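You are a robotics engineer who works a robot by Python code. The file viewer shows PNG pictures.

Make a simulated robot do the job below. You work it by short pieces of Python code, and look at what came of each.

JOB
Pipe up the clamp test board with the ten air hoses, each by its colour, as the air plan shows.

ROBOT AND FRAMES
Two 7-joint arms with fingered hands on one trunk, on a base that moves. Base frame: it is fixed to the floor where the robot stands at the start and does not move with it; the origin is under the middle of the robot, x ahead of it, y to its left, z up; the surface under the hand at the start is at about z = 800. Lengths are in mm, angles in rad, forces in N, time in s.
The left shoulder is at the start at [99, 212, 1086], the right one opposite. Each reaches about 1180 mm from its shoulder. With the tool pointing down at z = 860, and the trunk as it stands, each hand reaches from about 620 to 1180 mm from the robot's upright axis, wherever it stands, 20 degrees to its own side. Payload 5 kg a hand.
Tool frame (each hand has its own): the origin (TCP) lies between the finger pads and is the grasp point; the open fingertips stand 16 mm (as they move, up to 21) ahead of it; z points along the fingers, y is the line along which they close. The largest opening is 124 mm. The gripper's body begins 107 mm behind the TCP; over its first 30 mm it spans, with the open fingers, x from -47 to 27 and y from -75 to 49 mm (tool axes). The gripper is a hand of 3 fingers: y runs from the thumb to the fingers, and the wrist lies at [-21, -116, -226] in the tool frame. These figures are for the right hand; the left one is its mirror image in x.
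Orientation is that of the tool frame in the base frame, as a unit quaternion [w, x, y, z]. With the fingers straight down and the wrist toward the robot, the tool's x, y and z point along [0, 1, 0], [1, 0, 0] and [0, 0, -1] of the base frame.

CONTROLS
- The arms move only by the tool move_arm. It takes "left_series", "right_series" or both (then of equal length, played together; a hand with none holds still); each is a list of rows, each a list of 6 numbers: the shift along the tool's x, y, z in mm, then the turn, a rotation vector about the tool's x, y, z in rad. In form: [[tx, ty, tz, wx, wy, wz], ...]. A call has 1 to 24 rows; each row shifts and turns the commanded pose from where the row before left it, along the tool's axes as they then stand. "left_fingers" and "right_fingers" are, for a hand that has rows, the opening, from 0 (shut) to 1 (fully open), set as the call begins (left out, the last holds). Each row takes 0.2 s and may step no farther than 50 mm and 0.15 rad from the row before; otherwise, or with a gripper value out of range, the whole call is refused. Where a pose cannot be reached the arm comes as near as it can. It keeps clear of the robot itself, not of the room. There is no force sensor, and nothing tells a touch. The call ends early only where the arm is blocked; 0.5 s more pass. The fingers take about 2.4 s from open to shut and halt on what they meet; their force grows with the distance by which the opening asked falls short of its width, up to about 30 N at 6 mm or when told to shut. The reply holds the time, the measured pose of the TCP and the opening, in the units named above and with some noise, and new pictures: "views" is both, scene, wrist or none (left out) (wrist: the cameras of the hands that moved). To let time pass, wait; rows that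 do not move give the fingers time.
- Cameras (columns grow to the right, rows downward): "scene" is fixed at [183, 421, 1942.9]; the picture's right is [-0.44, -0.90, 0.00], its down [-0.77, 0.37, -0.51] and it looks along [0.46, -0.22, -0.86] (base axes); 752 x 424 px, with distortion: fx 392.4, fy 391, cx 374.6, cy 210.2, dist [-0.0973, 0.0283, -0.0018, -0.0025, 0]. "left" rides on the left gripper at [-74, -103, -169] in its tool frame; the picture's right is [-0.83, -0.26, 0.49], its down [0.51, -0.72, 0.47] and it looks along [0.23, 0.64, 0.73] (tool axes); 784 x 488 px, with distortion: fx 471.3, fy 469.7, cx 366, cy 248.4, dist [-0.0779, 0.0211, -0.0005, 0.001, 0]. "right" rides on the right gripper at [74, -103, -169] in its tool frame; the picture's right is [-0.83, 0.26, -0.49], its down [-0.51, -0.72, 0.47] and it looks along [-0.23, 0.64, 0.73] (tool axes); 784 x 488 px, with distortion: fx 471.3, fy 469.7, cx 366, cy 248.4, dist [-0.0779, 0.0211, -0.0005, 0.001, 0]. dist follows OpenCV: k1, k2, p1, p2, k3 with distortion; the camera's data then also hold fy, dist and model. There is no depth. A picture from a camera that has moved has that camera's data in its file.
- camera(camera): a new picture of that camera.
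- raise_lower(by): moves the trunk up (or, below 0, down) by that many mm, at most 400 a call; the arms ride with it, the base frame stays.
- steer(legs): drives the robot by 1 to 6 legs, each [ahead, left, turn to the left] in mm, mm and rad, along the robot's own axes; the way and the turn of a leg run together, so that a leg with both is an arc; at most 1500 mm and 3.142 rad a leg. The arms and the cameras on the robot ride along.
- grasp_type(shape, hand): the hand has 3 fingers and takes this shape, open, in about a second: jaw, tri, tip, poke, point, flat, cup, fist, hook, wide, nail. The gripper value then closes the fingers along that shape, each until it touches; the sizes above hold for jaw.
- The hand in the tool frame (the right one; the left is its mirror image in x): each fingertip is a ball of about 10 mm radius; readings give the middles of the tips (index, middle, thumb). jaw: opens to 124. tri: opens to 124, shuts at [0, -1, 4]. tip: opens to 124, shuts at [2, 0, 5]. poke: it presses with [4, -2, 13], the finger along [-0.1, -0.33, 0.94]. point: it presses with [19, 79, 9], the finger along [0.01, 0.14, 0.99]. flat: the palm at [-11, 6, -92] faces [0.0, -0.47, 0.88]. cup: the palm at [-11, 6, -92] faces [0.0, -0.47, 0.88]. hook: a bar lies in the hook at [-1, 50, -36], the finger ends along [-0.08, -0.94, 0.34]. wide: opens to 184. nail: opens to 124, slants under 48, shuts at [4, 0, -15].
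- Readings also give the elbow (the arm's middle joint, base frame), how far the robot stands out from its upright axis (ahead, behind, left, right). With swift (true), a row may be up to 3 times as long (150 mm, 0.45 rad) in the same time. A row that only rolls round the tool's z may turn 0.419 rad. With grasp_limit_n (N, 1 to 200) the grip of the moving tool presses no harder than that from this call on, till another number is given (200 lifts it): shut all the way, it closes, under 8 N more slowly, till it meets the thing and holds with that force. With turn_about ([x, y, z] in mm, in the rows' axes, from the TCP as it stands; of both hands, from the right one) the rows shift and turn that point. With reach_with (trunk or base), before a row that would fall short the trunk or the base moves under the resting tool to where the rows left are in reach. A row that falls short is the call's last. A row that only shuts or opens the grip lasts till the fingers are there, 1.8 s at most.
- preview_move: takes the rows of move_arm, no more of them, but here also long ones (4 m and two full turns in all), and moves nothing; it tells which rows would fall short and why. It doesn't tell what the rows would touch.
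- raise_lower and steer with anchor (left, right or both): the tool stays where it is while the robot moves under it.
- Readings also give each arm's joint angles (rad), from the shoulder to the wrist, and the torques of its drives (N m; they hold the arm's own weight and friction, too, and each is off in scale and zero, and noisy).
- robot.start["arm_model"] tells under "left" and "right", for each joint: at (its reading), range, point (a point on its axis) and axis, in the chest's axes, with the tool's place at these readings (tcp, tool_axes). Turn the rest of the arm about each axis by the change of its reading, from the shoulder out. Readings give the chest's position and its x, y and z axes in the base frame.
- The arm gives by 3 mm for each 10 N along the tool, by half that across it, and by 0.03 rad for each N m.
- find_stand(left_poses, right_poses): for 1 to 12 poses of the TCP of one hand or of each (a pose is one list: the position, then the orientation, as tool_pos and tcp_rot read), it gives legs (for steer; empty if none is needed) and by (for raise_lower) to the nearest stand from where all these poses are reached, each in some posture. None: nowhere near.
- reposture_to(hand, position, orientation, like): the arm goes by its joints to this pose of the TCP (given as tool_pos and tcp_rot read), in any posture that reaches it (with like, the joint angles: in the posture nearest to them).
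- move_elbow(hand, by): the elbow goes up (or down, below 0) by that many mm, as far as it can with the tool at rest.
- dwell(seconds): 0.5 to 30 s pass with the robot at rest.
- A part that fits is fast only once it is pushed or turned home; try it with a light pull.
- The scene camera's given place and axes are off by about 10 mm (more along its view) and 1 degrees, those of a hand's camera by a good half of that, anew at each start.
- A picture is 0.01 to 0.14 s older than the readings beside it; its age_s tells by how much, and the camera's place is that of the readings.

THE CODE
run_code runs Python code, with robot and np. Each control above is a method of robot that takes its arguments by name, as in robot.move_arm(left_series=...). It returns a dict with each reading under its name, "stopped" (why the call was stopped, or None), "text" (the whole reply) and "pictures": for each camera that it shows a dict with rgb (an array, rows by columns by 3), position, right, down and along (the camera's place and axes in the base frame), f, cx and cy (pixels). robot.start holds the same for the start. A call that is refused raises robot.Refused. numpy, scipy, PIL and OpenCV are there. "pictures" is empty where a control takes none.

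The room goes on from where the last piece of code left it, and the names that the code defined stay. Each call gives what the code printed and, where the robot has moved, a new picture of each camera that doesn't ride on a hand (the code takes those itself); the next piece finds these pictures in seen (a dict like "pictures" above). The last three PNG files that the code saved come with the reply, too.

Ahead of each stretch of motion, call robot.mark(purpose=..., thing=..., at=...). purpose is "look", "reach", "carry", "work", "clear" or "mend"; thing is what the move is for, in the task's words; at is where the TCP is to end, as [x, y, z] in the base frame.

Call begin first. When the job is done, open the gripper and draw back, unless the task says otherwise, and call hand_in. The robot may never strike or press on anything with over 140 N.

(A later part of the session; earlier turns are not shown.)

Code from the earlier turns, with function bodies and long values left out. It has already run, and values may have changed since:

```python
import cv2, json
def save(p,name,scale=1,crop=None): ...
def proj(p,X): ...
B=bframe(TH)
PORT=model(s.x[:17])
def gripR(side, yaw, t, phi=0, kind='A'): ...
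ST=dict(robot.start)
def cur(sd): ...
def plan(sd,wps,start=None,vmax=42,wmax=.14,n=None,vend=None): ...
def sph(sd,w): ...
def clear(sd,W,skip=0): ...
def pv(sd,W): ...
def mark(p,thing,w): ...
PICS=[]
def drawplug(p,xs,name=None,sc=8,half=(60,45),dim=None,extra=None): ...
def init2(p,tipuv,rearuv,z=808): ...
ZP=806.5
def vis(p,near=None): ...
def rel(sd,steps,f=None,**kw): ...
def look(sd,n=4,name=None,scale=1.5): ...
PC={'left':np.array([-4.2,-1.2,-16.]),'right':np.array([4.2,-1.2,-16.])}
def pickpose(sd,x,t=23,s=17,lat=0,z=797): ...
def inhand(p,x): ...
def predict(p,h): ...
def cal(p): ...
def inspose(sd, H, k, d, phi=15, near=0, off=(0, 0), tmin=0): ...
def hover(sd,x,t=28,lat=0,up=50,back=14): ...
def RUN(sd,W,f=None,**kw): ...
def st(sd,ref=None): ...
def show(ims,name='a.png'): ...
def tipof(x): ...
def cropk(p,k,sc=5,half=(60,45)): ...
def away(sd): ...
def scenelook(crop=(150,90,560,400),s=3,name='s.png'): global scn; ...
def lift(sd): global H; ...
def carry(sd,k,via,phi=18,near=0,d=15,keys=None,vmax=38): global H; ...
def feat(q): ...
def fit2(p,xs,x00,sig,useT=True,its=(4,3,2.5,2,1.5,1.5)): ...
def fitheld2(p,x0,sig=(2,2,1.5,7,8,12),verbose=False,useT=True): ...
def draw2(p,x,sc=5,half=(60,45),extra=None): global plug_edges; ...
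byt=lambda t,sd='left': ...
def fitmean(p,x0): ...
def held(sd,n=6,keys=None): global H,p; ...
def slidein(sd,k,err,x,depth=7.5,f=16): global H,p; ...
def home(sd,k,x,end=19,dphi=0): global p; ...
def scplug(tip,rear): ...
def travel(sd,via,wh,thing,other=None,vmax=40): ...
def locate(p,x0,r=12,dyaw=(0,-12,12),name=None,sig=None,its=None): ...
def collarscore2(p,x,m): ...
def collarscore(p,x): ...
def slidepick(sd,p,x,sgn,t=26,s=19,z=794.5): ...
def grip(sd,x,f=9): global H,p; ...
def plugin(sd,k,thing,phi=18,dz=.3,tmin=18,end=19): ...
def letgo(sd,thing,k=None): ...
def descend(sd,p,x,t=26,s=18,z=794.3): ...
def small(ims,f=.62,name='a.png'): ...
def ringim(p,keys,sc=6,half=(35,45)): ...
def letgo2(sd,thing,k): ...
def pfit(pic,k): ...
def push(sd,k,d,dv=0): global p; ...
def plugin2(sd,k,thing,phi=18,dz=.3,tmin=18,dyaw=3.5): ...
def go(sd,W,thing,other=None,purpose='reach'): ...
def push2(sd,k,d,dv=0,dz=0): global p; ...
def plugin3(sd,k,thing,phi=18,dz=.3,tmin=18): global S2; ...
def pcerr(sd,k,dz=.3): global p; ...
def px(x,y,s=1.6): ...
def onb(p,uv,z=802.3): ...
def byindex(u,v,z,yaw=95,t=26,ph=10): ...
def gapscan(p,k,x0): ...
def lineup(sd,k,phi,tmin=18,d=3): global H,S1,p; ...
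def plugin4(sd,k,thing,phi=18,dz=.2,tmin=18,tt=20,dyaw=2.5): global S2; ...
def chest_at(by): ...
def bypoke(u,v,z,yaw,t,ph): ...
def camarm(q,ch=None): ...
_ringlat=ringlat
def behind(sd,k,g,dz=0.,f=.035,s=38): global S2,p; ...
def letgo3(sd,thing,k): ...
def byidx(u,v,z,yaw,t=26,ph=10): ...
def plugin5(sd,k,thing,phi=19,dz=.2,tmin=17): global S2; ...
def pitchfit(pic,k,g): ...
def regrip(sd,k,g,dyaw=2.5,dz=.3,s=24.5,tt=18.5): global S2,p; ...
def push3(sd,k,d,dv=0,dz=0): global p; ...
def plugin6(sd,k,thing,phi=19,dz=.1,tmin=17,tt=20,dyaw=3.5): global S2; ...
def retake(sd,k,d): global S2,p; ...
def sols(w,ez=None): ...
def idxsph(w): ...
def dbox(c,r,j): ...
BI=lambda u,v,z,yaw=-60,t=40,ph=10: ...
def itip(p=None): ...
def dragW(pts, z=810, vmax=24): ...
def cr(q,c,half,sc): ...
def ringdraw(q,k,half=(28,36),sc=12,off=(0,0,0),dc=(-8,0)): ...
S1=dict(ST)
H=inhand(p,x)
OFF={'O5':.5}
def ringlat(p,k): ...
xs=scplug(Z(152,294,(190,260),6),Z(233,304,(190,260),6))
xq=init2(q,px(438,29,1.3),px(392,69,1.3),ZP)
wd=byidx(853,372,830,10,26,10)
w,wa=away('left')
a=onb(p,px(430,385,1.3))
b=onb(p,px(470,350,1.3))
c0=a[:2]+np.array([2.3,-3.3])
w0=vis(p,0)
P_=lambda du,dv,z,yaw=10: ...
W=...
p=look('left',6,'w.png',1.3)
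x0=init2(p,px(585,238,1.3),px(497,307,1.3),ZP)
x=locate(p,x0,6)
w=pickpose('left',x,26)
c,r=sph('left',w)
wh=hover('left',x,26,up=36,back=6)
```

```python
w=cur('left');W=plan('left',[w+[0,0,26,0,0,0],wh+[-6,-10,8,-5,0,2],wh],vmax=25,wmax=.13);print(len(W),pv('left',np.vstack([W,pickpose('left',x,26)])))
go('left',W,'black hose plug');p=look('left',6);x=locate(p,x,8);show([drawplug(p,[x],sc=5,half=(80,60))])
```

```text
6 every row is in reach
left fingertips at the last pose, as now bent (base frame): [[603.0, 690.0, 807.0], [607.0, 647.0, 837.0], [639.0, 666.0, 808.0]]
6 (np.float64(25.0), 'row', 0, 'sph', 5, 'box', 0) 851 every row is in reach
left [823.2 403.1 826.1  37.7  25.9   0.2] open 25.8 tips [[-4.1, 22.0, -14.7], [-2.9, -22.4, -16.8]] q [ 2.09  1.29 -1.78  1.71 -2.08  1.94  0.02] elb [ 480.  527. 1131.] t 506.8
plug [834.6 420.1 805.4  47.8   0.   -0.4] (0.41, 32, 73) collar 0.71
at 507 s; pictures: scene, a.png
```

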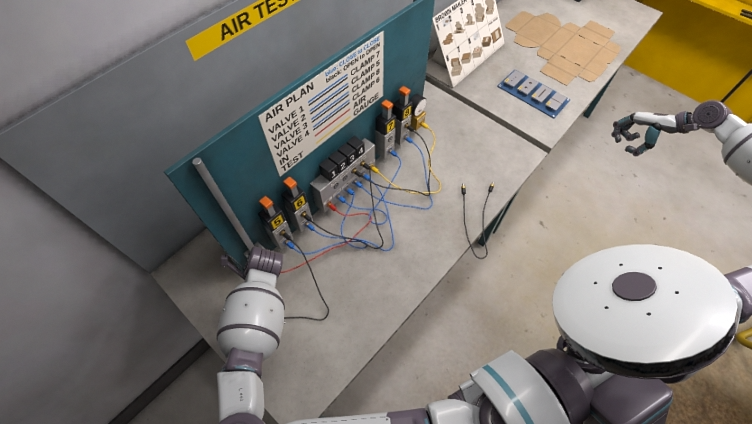

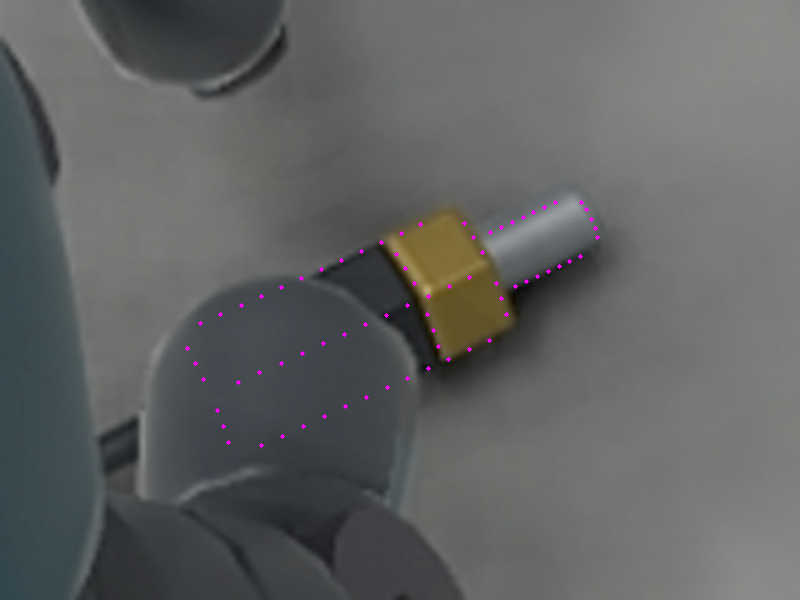

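```python
def pick2(x,yaw,t=26,s=18,z=794.3):
    a=np.array([np.cos(np.radians(x[3])),np.sin(np.radians(x[3])),0]);c=np.r_[x[:2],0]-a*s-B.T@gripR('left',yaw,t)@PC['left'];return np.r_[c[:2],z,yaw,t,0]
wp=pick2(x,43.5);c,r=sph('left',wp);print(wp.round(1),'wrist',c[12].round(),'pipe',dbox(c,r,5).min().round(),'board',dbox(c,r,1).min().round());print(sols(wp))
W=plan('left',[wp+[0,0,22,0,0,0],wp],start=vis(p,43),vend=5);t_=pv('left',W);print(t_.split('\n')[0])
if t_.startswith('every') and dbox(c,r,5).min()>12:
    RUN('left',W);st('left',p['st']);q=look('left',4);print(vis(q,43).round(1));x1=locate(q,x,4,(0,-5,5));show([drawplug(q,[x1],sc=5,half=(80,60))])
```

```text
[824.5 409.8 794.3  43.5  26.    0. ] wrist [819. 244. 988.] pipe 18.0 board 35.0
sg1 m0.24 q[ 2.45  1.18 -2.32  1.63 -1.87  1.76  0.17] elb[ 509.  492. 1186.] ez 1084..1209 cam(-6, 111)
   sg-1 m0.04 q[ 2.55  1.13 -2.48  1.63  1.33 -1.7  -2.96] elb[ 516.  480. 1209.] ez 1161..1209 cam(-8, 111)
every row is in reach
left [824.  407.2 794.6  43.5  26.   -0.2] open 25.8 tips [[-4.8, 21.7, -15.0], [-4.0, -23.2, -17.7]] q [ 2.04  1.25 -1.77  1.63 -2.04  1.92  0.1 ] elb [ 490.  509. 1123.] t 507.9 F [ 2.1 -0.5  3.7]
[824.6 407.4 794.2  43.5  26.   -0.1]
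plug [834.5 418.7 805.4  48.6   0.   -0.4] (0.41, 48, 73) collar 0.8
at 508 s; pictures: scene, a.png
```

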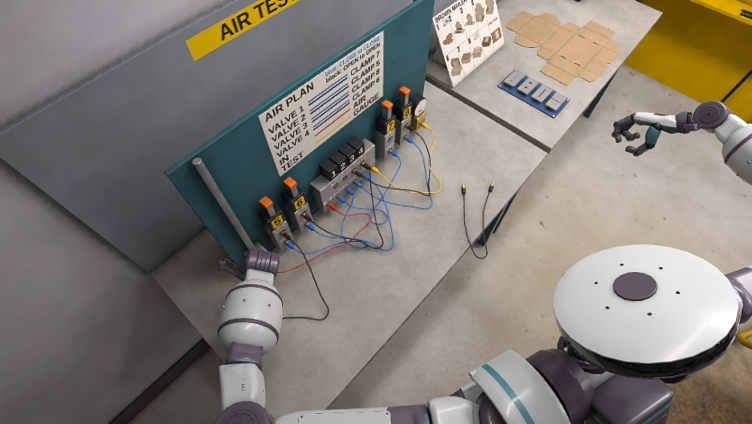

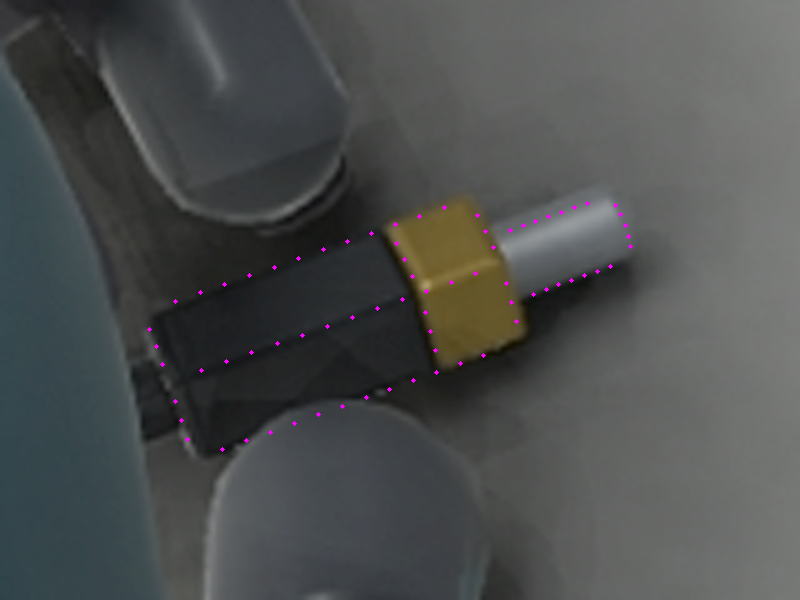

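```python
x1[3]=46;i0=grip('left',x1);mark('carry','black hose plug to valve 2 OPEN',inspose('left',H,'O2',15,24,tmin=18));i1=lift('left');show([cv2.resize(i0,(600,450)),cv2.resize(i1,(600,450))])
```

```text
left [823.5 407.5 794.6  43.5  26.   -0.2] open 11.2 tips [[-6.3, 14.8, -15.1], [-3.2, -15.9, -16.6]] q [ 2.04  1.25 -1.77  1.63 -2.04  1.92  0.1 ] elb [ 490.  509. 1123.] t 509.3
gripped [834.9 418.4 805.4  46.3   0.3  -1.3] (0.4, 41, 73) H [-18.6   0.5  -3.4] t 25.6 yaw 2.9
left [824.9 409.1 817.9  43.5  25.9  -0.2] open 8.2 tips [[-5.7, 12.7, -15.5], [-3.4, -15.3, -16.9]] q [ 2.06  1.26 -1.75  1.64 -2.04  1.96  0.08] elb [ 487.  515. 1127.] t 510.4
held [837.5 419.  830.2  39.7   9.5   1. ] z/pitch 830.5/11.3, 829.9/7.8 sc 0.71 d [15.  17.5] H [-19.6  -1.4  -3.6] t 16.2 yaw -3.8
at 510 s; pictures: scene, a.png
```

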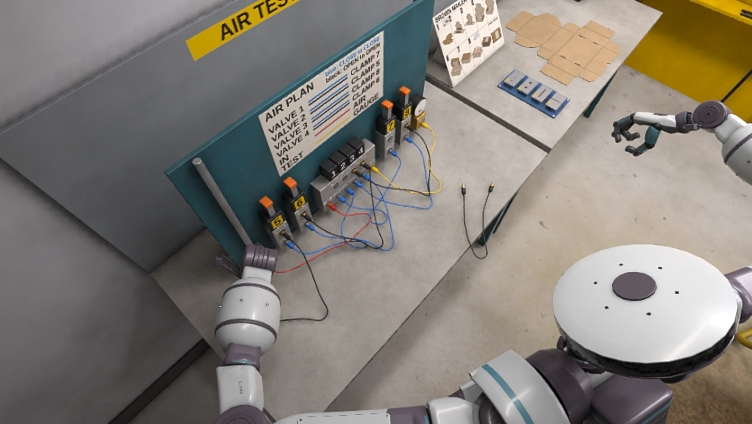

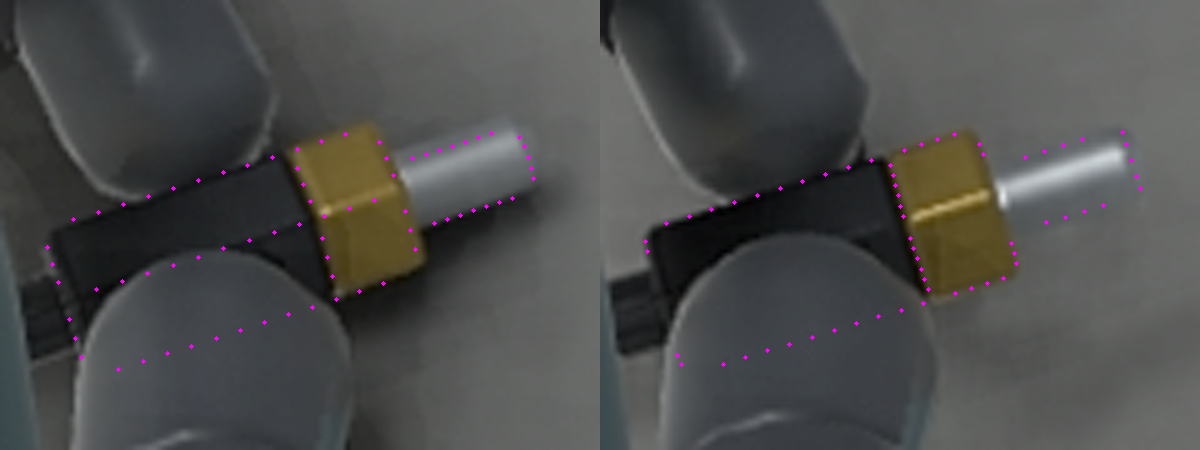

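```python
x,im=carry('left','O2',[[780,385,920,28,22,8],[745,200,1000,14,20,16],[755,-70,1000,5,19,24]],24,near=0,vmax=38);show([im]);save(p,'w.png',1.2)
```

```text
22 (np.float64(38.9), 'row', 19, 'sph', 9, 'box', 3) 650 every row is in reach
left [ 839.7 -140.7  926.8    4.3   16.3   24. ] open 5.7 tips [[-5.4, 11.5, -13.6], [-4.1, -14.5, -15.9]] q [ 2.31  0.63 -1.76  1.62 -1.71  1.67  0.  ] elb [ 627.  254. 1208.] t 515.0
held [ 858.  -136.4  936.7    4.3    3.4  -23.1] z/pitch 936.7/4.5, 936.7/2.3 sc 0.80 d [13.5 15.8] H [-20.4  -1.2  -4.5] t 13.2 yaw -1.4
tip [ 870.1 -135.5  937.4] port [ 883.5 -136.9  934.2]
at 515 s; pictures: scene, a.png, w.png
```

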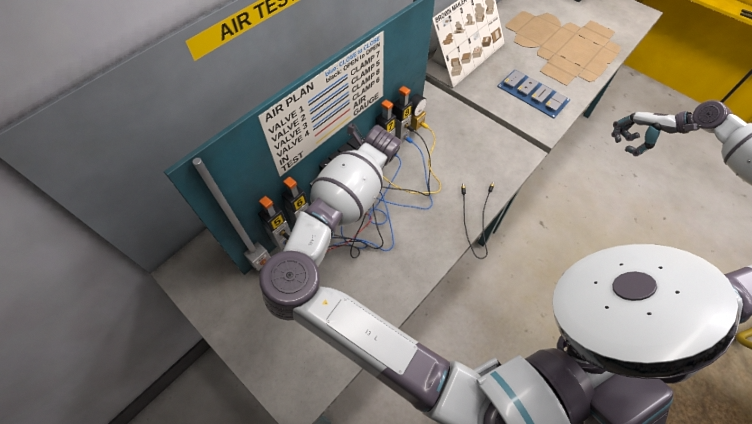

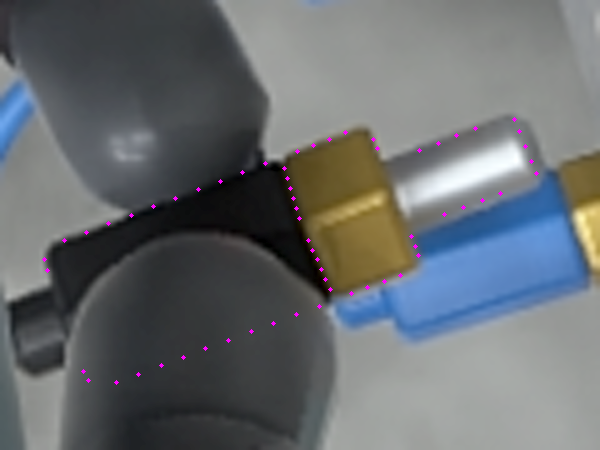

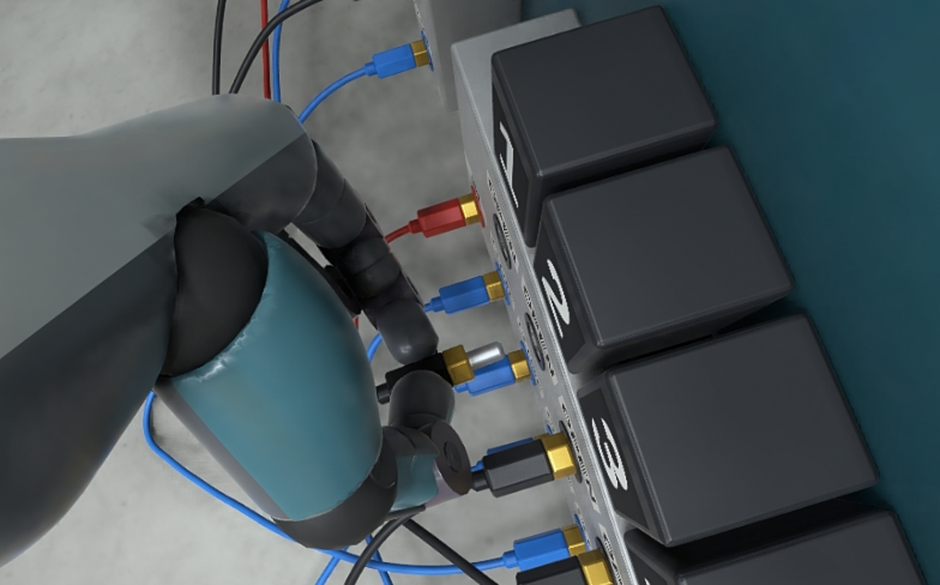

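```python
print([(k,(B.T@_ringlat(p,k)[0]).round(2),_ringlat(p,k)[1:]) for k in('O2','O1')])
show([ringdraw(p,'O2',(24,34),10,dc=(0,0)),ringdraw(p,'O1',(24,34),10,dc=(0,0))])
```

```text
[('O2', array([0.  , 0.99, 0.14]), (0.25, 21.5)), ('O1', array([0.  , 0.83, 0.28]), (0.25, 21.75))]
at 515 s; pictures: a.png
```

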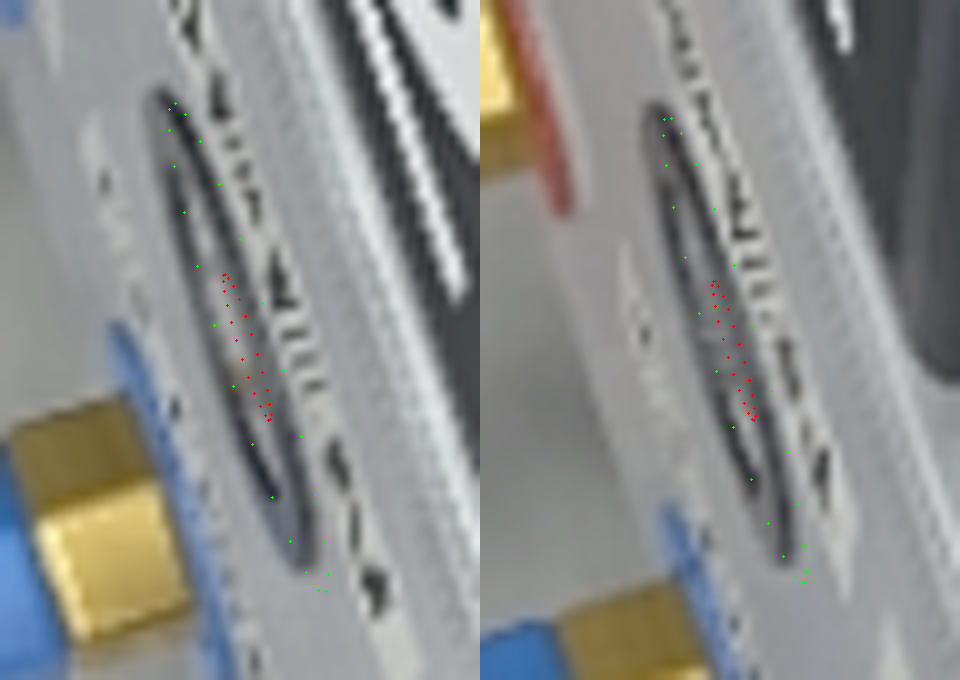

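```python
def lineup2(sd,k,phi,tmin,off,d=3):
    global H,p,S1
    w0=vis(p,0);wi=inspose(sd,H,k,d,phi,off=off,tmin=tmin);c=clear(sd,[wi+[11,0,0,0,0,0]],2);print('clear',c,wi.round(1))
    if c[0]<1: raise RuntimeError('clearance')
    e=np.r_[1.,0,0,0,0,0];W=np.vstack([plan(sd,[wi-5.5*e],start=w0,vend=6),wi-2.5*e,wi])
    RUN(sd,W);S1=dict(ST);st(sd)
    p=look(sd,8);x0=predict(p,H);x,ql=fit2(p,x0,x0,(1,1,.4,2,.3,4),useT=False,its=(3,2,1.5,1.5))
    o=_ringlat(p,k);print('ring',(B.T@o[0]).round(1),o[1:],'tip',tipof(x).round(1),'pred',tipof(x0).round(1),'port',(B.T@PORT[k]).round(1),ql['sc'],x.round(1))
    show([ringdraw(p,k,(40,36),9,dc=(-20,0)),cv2.resize(draw2(p,x,9,(40,36)),(720,648))]);return x
mark('work','black hose plug into valve 2 OPEN',inspose('left',H,'O2',-8,24,tmin=15.5))
x=lineup2('left','O2',24,15.5,(.7,0))
```

```text
clear (np.float64(13.4), 'row', 0, 'sph', 3, 'box', 2) [ 849.9 -139.7  924.6    1.5   14.9   24. ]
left [ 850.4 -139.4  925.1    1.6   14.9   24.2] open 6.3 tips [[-5.4, 11.5, -13.6], [-2.6, -14.6, -16.8]] q [ 2.3   0.64 -1.76  1.6  -1.7   1.66 -0.09] elb [ 625.  254. 1206.] t 515.9
ring [0.  1.  0.1] (0.17, 21.0) tip [ 880.6 -136.9  933.6] pred [ 880.9 -136.4  933.6] port [ 883.5 -136.9  934.2] 0.78 [ 868.4 -137.   933.1    0.4    2.2  -22.8]
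at 516 s; pictures: scene, a.png
```

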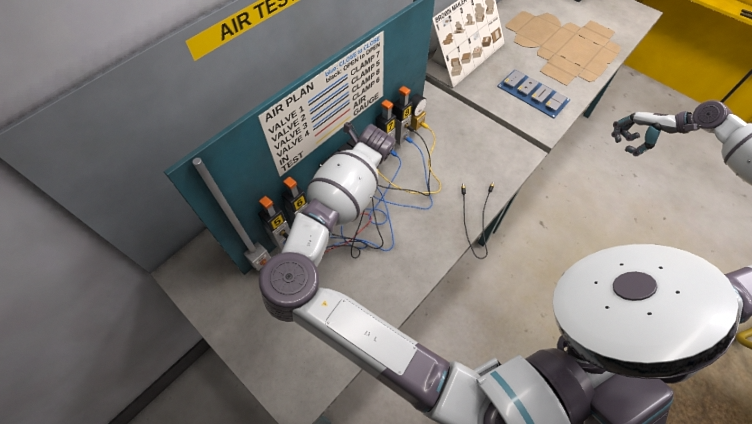

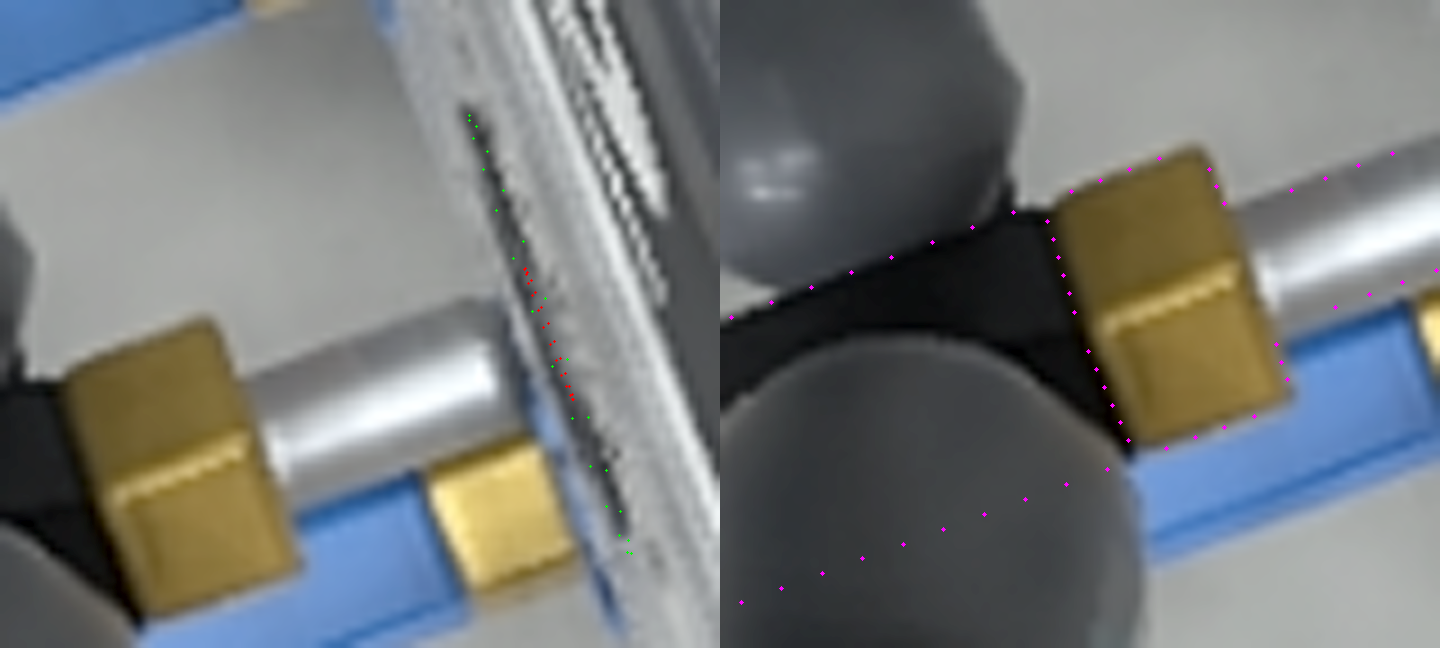

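```python
H=inhand(p,x);OFF['O2']=.9
rel('left',[[.8,.7,.6],[2.4,0,0],[2.6,0,0]],0,grasp_limit_n=16);st('left',S1)
p=look('left',8);x0=predict(p,H);x1,ql=fit2(p,x0,x0,(3,1.5,.5,3,1,10),useT=False,its=(5,4,3,2,1.5,1.5));print(x1.round(1),x0.round(1),ql)
show([ringdraw(p,'O2',(55,36),6,dc=(-35,0)),cv2.resize(draw2(p,x1,6,(55,36)),(660,432))])
```

```text
left [ 853.6 -139.5  926.     1.6   14.9   24.2] open 6.7 tips [[-5.4, 11.5, -13.6], [-2.7, -13.4, -16.4]] q [ 2.3   0.64 -1.76  1.58 -1.7   1.66 -0.1 ] elb [ 627.  256. 1202.] t 517.0 F [-7.6 -0.3 -1.3]
[ 870.6 -136.1  934.7    0.3    2.2  -20.9] [ 872.  -136.6  934.9    0.3    2.2  -22.9] {'sc': 0.77, 'med': 0.23, 'd': array([13.2, 15.2]), 'sd': array([0.5, 0.6])}
at 517 s; pictures: scene, a.png
```

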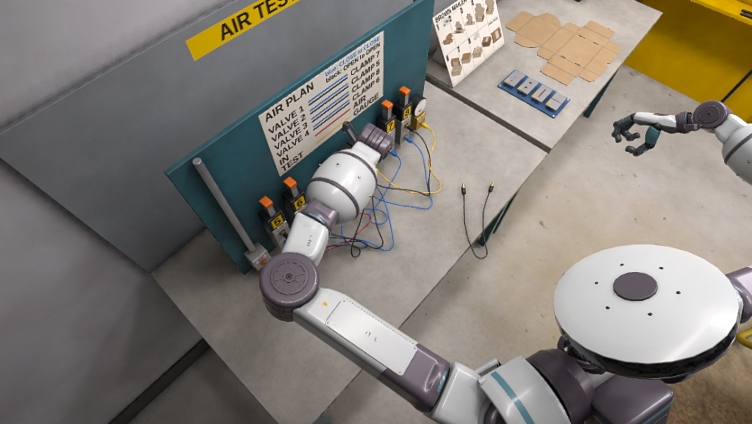

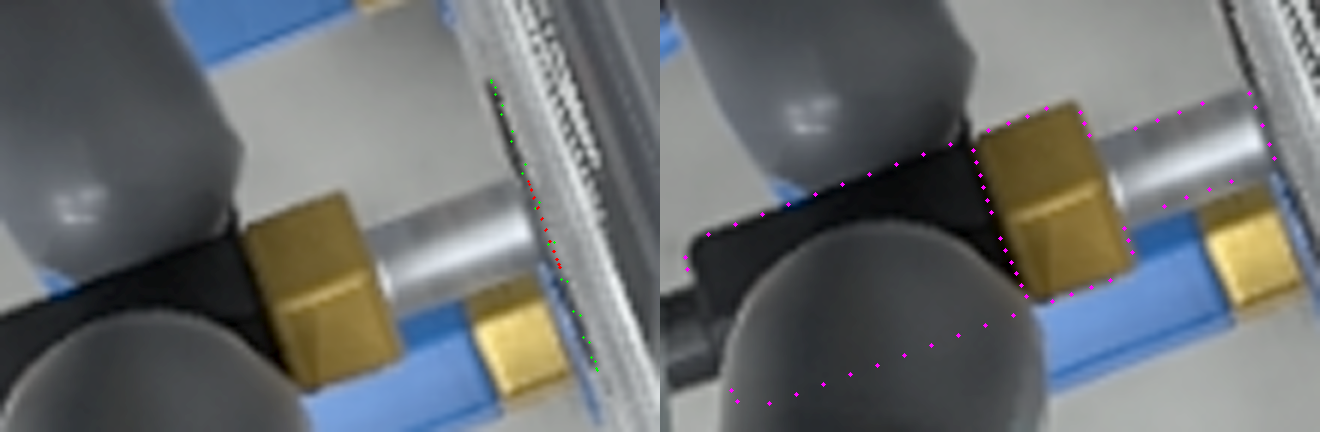

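```python
pr=look('right',10,'w.png',1.3);print(proj(cal(pr),PORT['O2']),B.T@pr['position'],B.T@pr['along'])
```

```text
[[-178.892  -39.463]] [ 169.968 -756.485 1194.733] [ 0.635 -0.132 -0.761]
at 517 s; pictures: w.png
```

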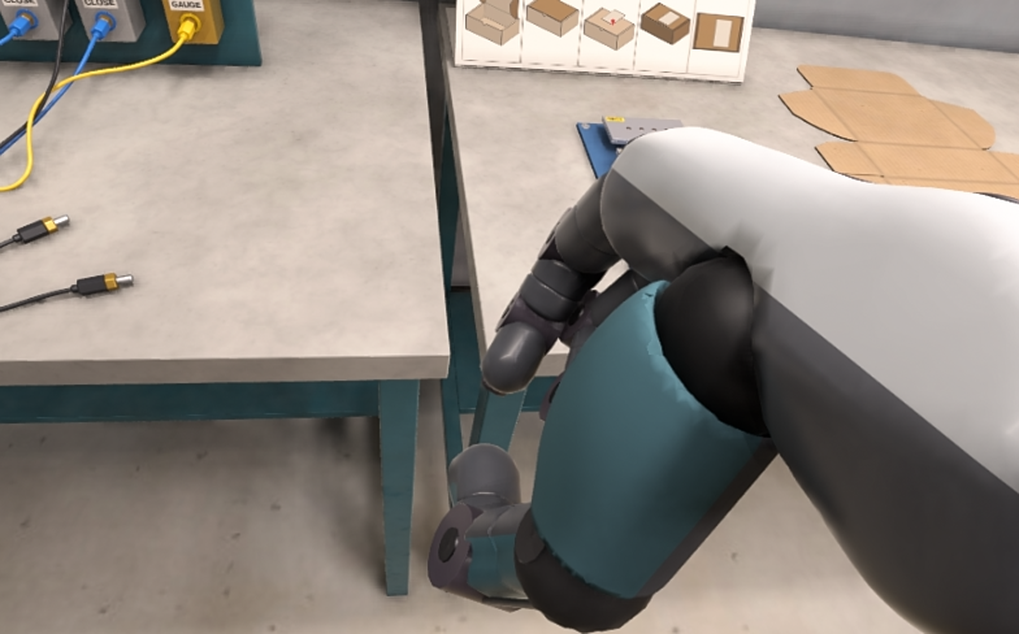

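```python
PL=[q for q in PICS if q['side']=='left'];print([(i-len(PL),q['st']['time']) for i,q in enumerate(PL)][-22:])
def freefit(q,x0,rolls=(None,),zs=.01):
    out=[]
    for dp in(-10,-3,4,11):
        for r in rolls:
            xs=np.array(x0,float);xs[4]=dp
            if r is not None: xs[5]=r
            x00=xs.copy();x00[4]=0
            out.append(fit2(q,xs,x00,(2,2,zs,6,15,10),useT=False,its=(3,2,1.5,1.2,1.2,1.2)))
    out.sort(key=lambda o:-o[1]['sc']);return [(o[0].round(1).tolist(),o[1]['sc']) for o in out[:3]]
for i in(-1,-2,-3):
    q=PL[i];xx=predict(q,H);xx[0]-=1.4*(i==-1);print(i,xx.round(1),freefit(q,xx));print('   zfree',freefit(q,xx,zs=5)[:2])
    P5=B.T@PORT['O3'];print('   O3',freefit(q,np.r_[P5[0]-1,P5[1]+.8,P5[2],0,0,0],(0,20,40)))
```

```text
[(-22, 483.6), (-21, 486.4), (-20, 487.3), (-19, 488.6), (-18, 489.8), (-17, 491.1), (-16, 492.0), (-15, 492.9), (-14, 493.7), (-13, 494.8), (-12, 496.3), (-11, 498.1), (-10, 500.3), (-9, 503.1), (-8, 505.2), (-7, 506.8), (-6, 507.9), (-5, 509.3), (-4, 510.4), (-3, 515.0), (-2, 515.9), (-1, 517.0)]
-1 [ 870.6 -136.6  934.9    0.3    2.2  -22.9] [([870.6, -136.4, 934.9, -0.1, 2.3, -21.4], 0.82), ([870.6, -136.4, 934.9, -0.1, 2.3, -21.3], 0.82), ([870.6, -136.2, 934.9, 0.3, 2.1, -21.4], 0.78)]
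   zfree [([870.3, -135.7, 931.8, -0.0, 2.5, -20.1], 0.83), ([870.4, -135.8, 932.4, -0.1, 2.4, -21.6], 0.82)]
   O3 [([882.9, -176.9, 934.2, 2.2, 7.8, -15.1], 0.62), ([882.9, -175.0, 934.2, 0.8, 4.5, 21.4], 0.62), ([882.9, -175.0, 934.2, 0.8, 4.5, 21.4], 0.62)]
-2 [ 868.4 -137.   933.1    0.4    2.2  -22.8] [([868.5, -137.3, 933.1, 0.2, 3.0, -27.8], 0.81), ([868.5, -137.2, 933.1, 0.2, 2.9, -26.4], 0.81), ([868.5, -137.1, 933.1, 0.2, 2.9, -23.8], 0.8)]
   zfree [([868.3, -136.3, 929.8, -0.2, 3.7, -19.1], 0.87), ([868.3, -136.3, 929.8, -0.1, 3.7, -19.1], 0.87)]
   O3 [([883.0, -176.2, 934.2, 2.5, 8.3, -11.8], 0.65), ([883.0, -176.2, 934.2, 2.5, 8.3, 46.7], 0.65), ([883.1, -176.3, 934.2, 2.4, 8.0, 7.8], 0.65)]
-3 [ 857.7 -136.8  936.6    3.6    3.5  -22.6] [([857.9, -136.8, 936.6, 3.7, 4.7, -26.0], 0.8), ([857.9, -136.7, 936.6, 3.7, 4.8, -24.2], 0.8), ([857.9, -136.7, 936.6, 3.7, 4.8, -24.2], 0.8)]
   zfree [([857.7, -136.0, 933.9, 3.7, 5.2, -19.6], 0.86), ([857.7, -136.3, 934.4, 3.7, 5.1, -23.7], 0.85)]
   O3 [([882.8, -176.3, 934.2, 2.4, 10.4, 6.6], 0.62), ([882.8, -176.3, 934.2, 2.4, 10.4, 6.6], 0.62), ([882.7, -176.2, 934.2, 2.4, 10.5, -11.0], 0.61)]
at 517 s; pictures: none, as the robot has not moved
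```

```python
for i,xx in [(-10,[882.3,128.5,934.2,0,0,20]),(-14,[876.8,128.9,934.2,1.7,1,-15]),(-15,[874.2,128.4,934.7,1,1,-15]),(-17,[869,128.5,933.8,.3,1,-15]),(-20,[867,128,933.7,0,0,-20])]:
    q=PL[i];print(i,freefit(q,xx)[:1],'zfree',freefit(q,xx,zs=5)[:2])
ims=[]
for i,k,g in[(-1,'O2',13),(-15,'O5',9.3),(-20,'O5',16.5)]:
    q=PL[i];c=proj(cal(q),PORT[k]-B[:,0]*(g+3))[0].astype(int);ims.append(cr(q,c,(20,24),12))
show(ims)
```

```text
-10 [([882.9, 128.2, 934.2, -0.3, 9.2, 22.3], 0.65)] zfree [([882.9, 127.8, 935.7, -0.4, 9.2, 25.9], 0.71), ([882.9, 128.0, 934.8, -0.4, 9.3, 23.3], 0.65)]
-14 [([876.6, 128.9, 934.2, 1.4, 3.3, -14.4], 0.69)] zfree [([876.6, 128.9, 934.1, 1.3, 3.3, -14.3], 0.69), ([877.0, 129.0, 933.8, 2.4, -1.0, -15.1], 0.67)]
-15 [([874.4, 128.3, 934.7, 1.5, 0.5, -15.8], 0.71)] zfree [([874.8, 128.3, 934.9, 1.5, 0.8, -14.6], 0.72), ([874.8, 128.3, 935.0, 1.4, 1.2, -14.8], 0.71)]
-17 [([869.0, 128.5, 933.8, 0.5, 1.7, -13.5], 0.73)] zfree [([868.9, 128.7, 933.0, 0.4, 1.9, -13.5], 0.74), ([869.0, 128.7, 932.9, 0.3, 1.8, -17.4], 0.72)]
-20 [([866.9, 128.2, 933.7, -1.0, 1.1, -19.2], 0.77)] zfree [([866.7, 129.2, 931.4, -0.9, 1.3, -13.7], 0.81), ([866.7, 129.2, 931.4, -0.9, 1.3, -13.7], 0.81)]
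at 517 s; pictures: a.png
```

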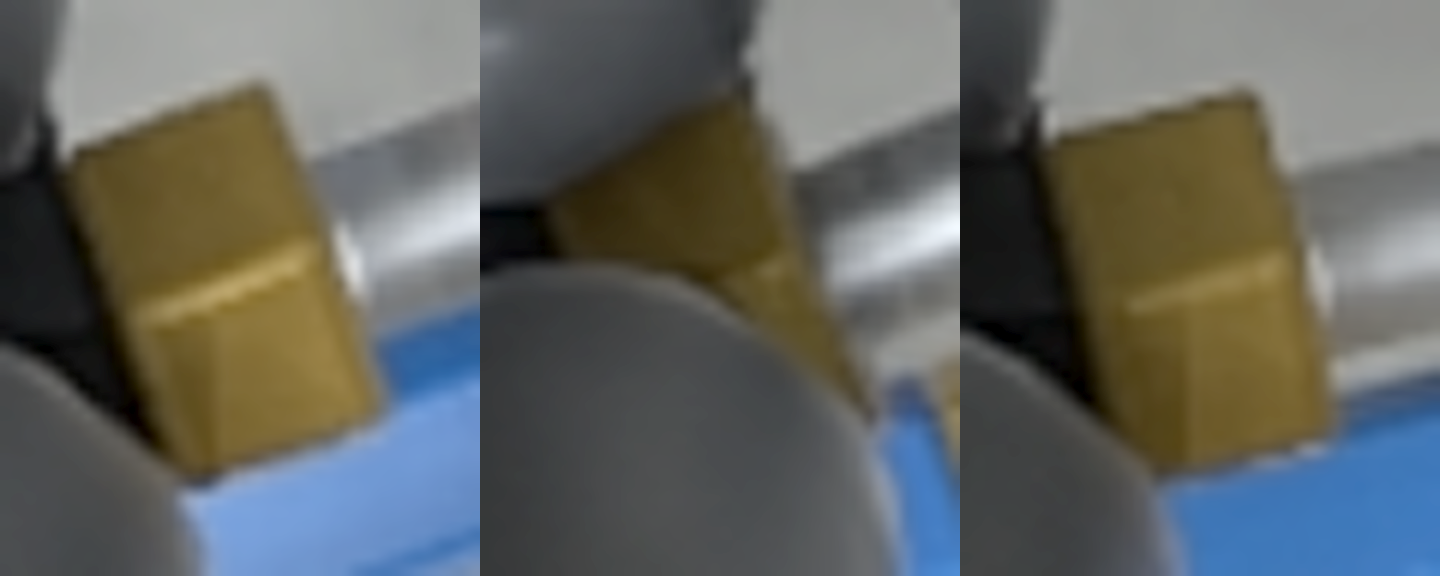

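```python
mark('mend','black hose plug into valve 2 OPEN',cur('left')+[5,0,2,0,0,0])
rel('left',[[-2.6,0,.5],[-.4,.2,1.7],[2,0,0],[2,0,0]]);st('left',S1)
p=look('left',8);x0=predict(p,H);x0[0]-=1;x1,ql=fit2(p,x0,x0,(3,1.5,.5,3,1,10),useT=False,its=(5,4,3,2,1.5,1.5));print(x1.round(1),x0.round(1),ql);print(freefit(p,x1,zs=5)[:2])
show([ringdraw(p,'O2',(55,36),6,dc=(-35,0)),cv2.resize(draw2(p,x1,6,(55,36)),(660,432))])
```

```text
left [ 855.1 -136.8  928.1    1.5   15.1   24.2] open 5.7 tips [[-5.4, 11.5, -13.6], [-3.1, -15.6, -16.3]] q [ 2.3   0.64 -1.76  1.58 -1.7   1.66 -0.11] elb [ 629.  255. 1205.] t 518.3 F [-2.3 -1.3 -0.4]
[ 872.7 -135.6  936.7   -0.4    2.7  -24.1] [ 872.8 -135.2  936.9    0.3    2.3  -22.9] {'sc': 0.73, 'med': 0.26, 'd': array([13.8, 16.8]), 'sd': array([0.5, 0.6])}
[([872.5, -135.1, 934.0, -1.1, 3.0, -20.7], 0.8), ([872.5, -135.1, 934.0, -1.1, 3.0, -20.7], 0.8)]
at 518 s; pictures: scene, a.png
```

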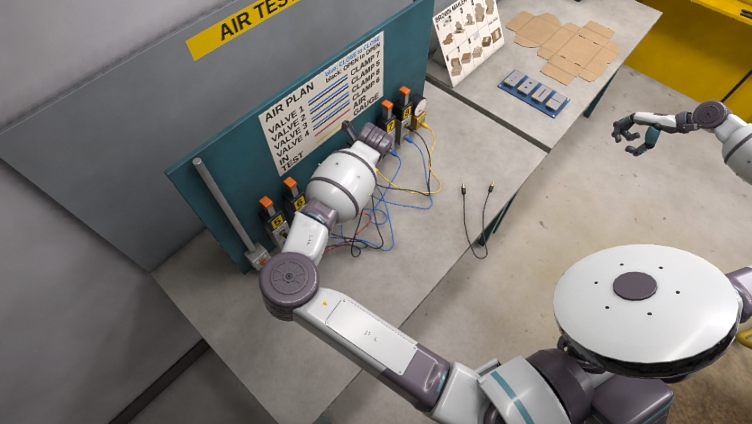

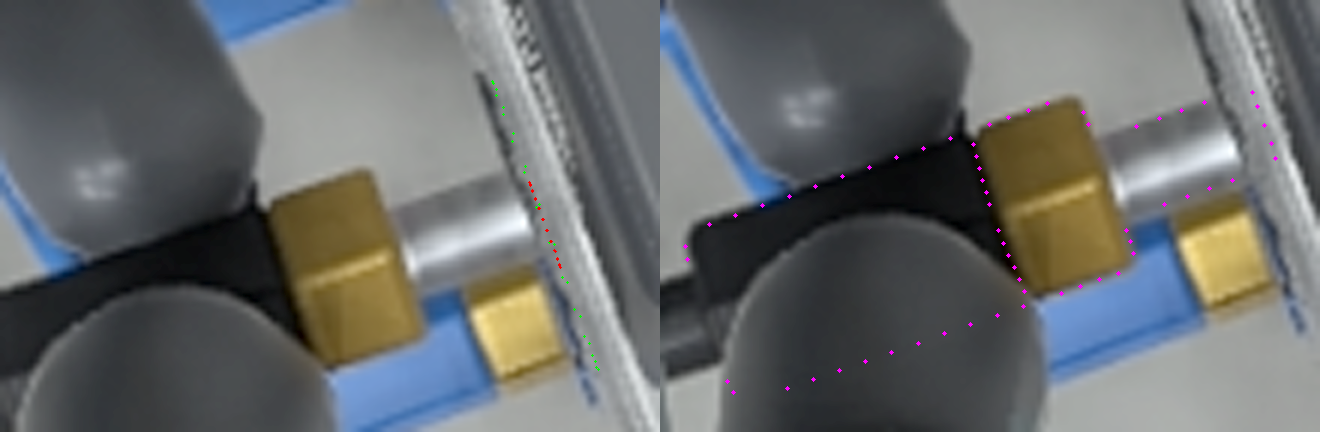

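```python
mark('work','black hose plug into valve 2 OPEN',cur('left')+[12,-2,-5,2,5,0])
H=inhand(p,x1);rel('left',[[2,-.2,0],[2.2,0,0],[2,0,0]]);st('left',S1)
p=look('left',8);x0=predict(p,H);x1,ql=fit2(p,x0,x0,(3,1.5,.5,3,1,10),useT=False,its=(5,4,3,2,1.5,1.5));g=883.5-x1[0];print(x1.round(1),x0.round(1),ql,g);i1=cropk(p,'O2',5,(70,45))
if g<7.5:
    S2=dict(S1);g,i2,xx,e=regrip('left','O2',g,3.5,-.4,tt=20.5,s=23);print(g,ST['left_opening']);show([i1,cropk(p,'O2',5,(70,45))])
else: show([i1])
```

```text
left [ 859.9 -140.   928.3    1.5   14.9   24.3] open 5.4 tips [[-5.4, 11.5, -13.6], [-3.1, -14.0, -15.7]] q [ 2.3   0.63 -1.76  1.57 -1.71  1.66 -0.12] elb [ 627.  252. 1207.] t 519.3 F [-6.6 -1.1 -1.3]
[ 876.3 -136.7  936.6   -1.1    2.5  -22.3] [ 876.7 -137.   936.7   -0.5    2.6  -24.1] {'sc': 0.73, 'med': 0.12, 'd': array([13.4, 15.5]), 'sd': array([0.5, 0.6])} 7.212165466740771
shift [-5.8 -3.3 -8.   2.1  5.6  0. ]
before closing [-1.4 -0.6 -0.8]
left [ 856.  -141.5  919.9    3.4   20.6   24.2] open 8.7 tips [[-7.5, 12.8, -14.9], [-2.6, -15.6, -17.7]] q [ 2.3   0.63 -1.77  1.62 -1.78  1.65  0.03] elb [ 628.  250. 1202.] t 521.8 F [-1.3  1.2 -1.5]
gap 7.5 plug [ 876.1 -136.1  935.3   -1.9    4.8   30.9] (0.45, 41, 73) tips [[856.8, -122.4, 929.3], [852.7, -148.2, 941.8]]
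pc to axis [29.8 -0.6  0.3]
(7.5, np.float64(0.88)) 8.7
at 522 s; pictures: scene, a.png
```

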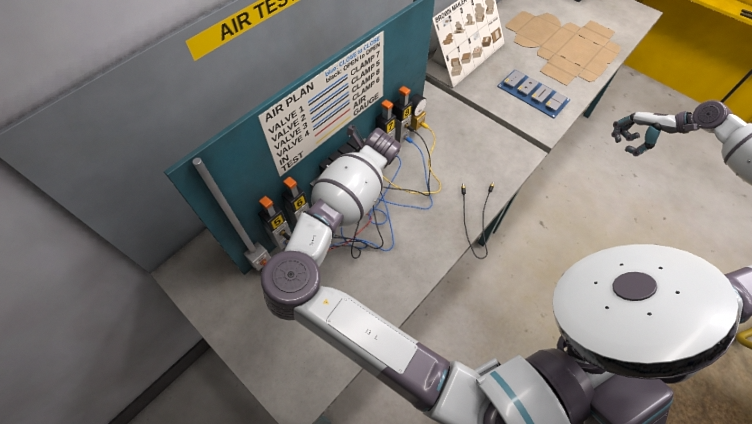

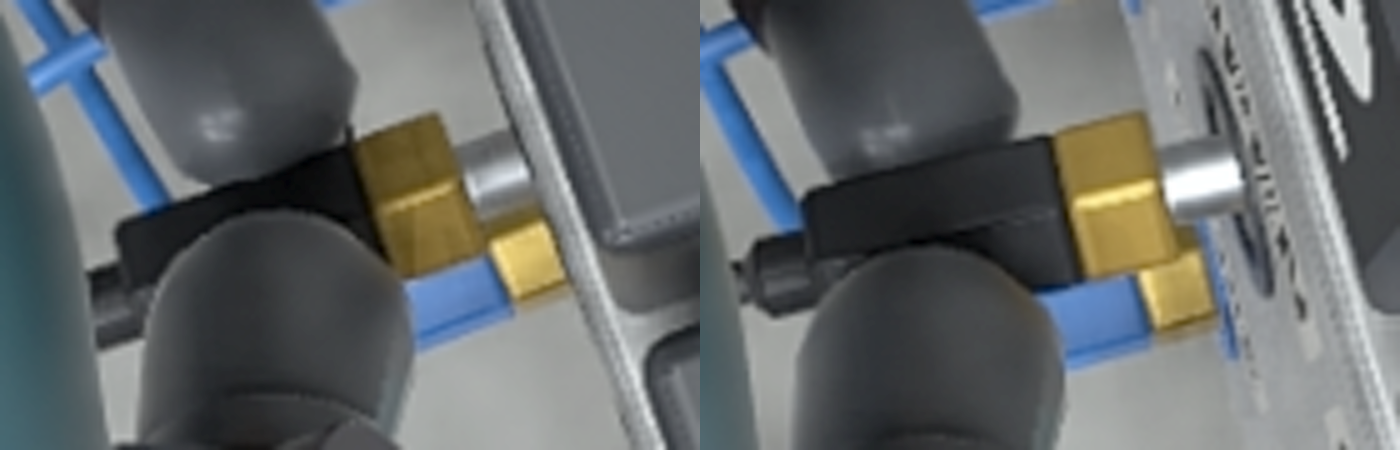

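```python
rel('left',[[.4,-1.7,.2]]);st('left',S2);e,xx=pcerr('left','O2');i2=cropk(p,'O2',5,(70,45))
g,i3=push3('left','O2',883.5-xx[0]+10.5,np.clip(e[1]-2.3,-2,.4),np.clip(e[2]*.6+.3,-1,1.3));show([i2,cropk(p,'O2',5,(70,45))])
```

```text
left [ 856.8 -143.2  919.5    3.5   20.7   24.3] open 7.9 tips [[-5.9, 12.7, -14.5], [-3.0, -15.5, -17.1]] q [ 2.29  0.62 -1.77  1.62 -1.78  1.65  0.03] elb [ 628.  250. 1204.] t 522.5 F [-0.6  1.7 -0.7]
gap 6.875 plug [ 876.8 -136.7  934.4    0.1    9.1  -17.2] (0.25, 38, 73) tips [[856.3, -125.2, 928.5], [854.2, -150.5, 941.4]]
pc to axis [29.   1.5  0.4]
left [ 866.5 -142.4  922.8    3.5   21.    24.5] open 9.8 tips [[-5.7, 14.0, -15.2], [-1.4, -13.6, -18.1]] q [ 2.31  0.61 -1.8   1.58 -1.76  1.63  0.01] elb [ 630.  244. 1205.] t 524.1 F [-22.5   3.4  -1.1]
home gap (0.875, np.float64(0.88))
at 524 s; pictures: scene, a.png
```

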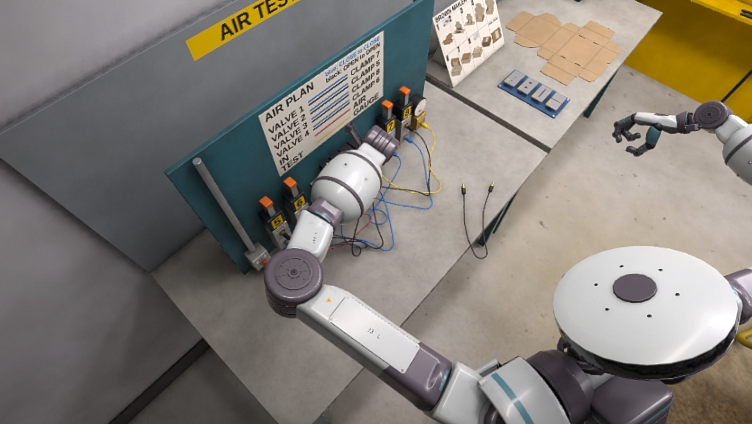

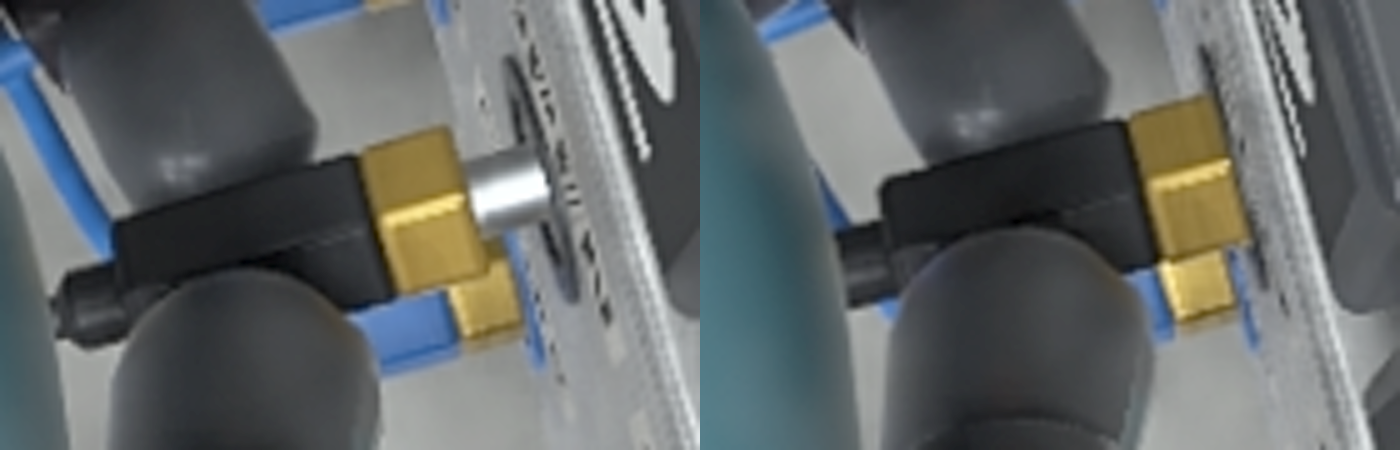

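```python
q=letgo2('left','black hose in valve 2 OPEN','O2');st('left');show([cropk(q,'O2',6,(70,45))])
scenelook((380,130,540,280),6,'s.png');pr=look('right',8,'w.png',1.3)
```

```text
pull [1.3 3.1 0.8] open 24.8 released gap (1.375, np.float64(0.87))
left [ 863.6 -145.2  921.1    3.6   20.7   24.2] open 24.8 tips [[-5.2, 22.0, -15.5], [-3.6, -22.0, -17.1]] q [ 2.32  0.61 -1.79  1.59 -1.76  1.64  0.02] elb [ 630.  241. 1204.] t 526.4
at 526 s; pictures: scene, a.png, s.png, w.png
```

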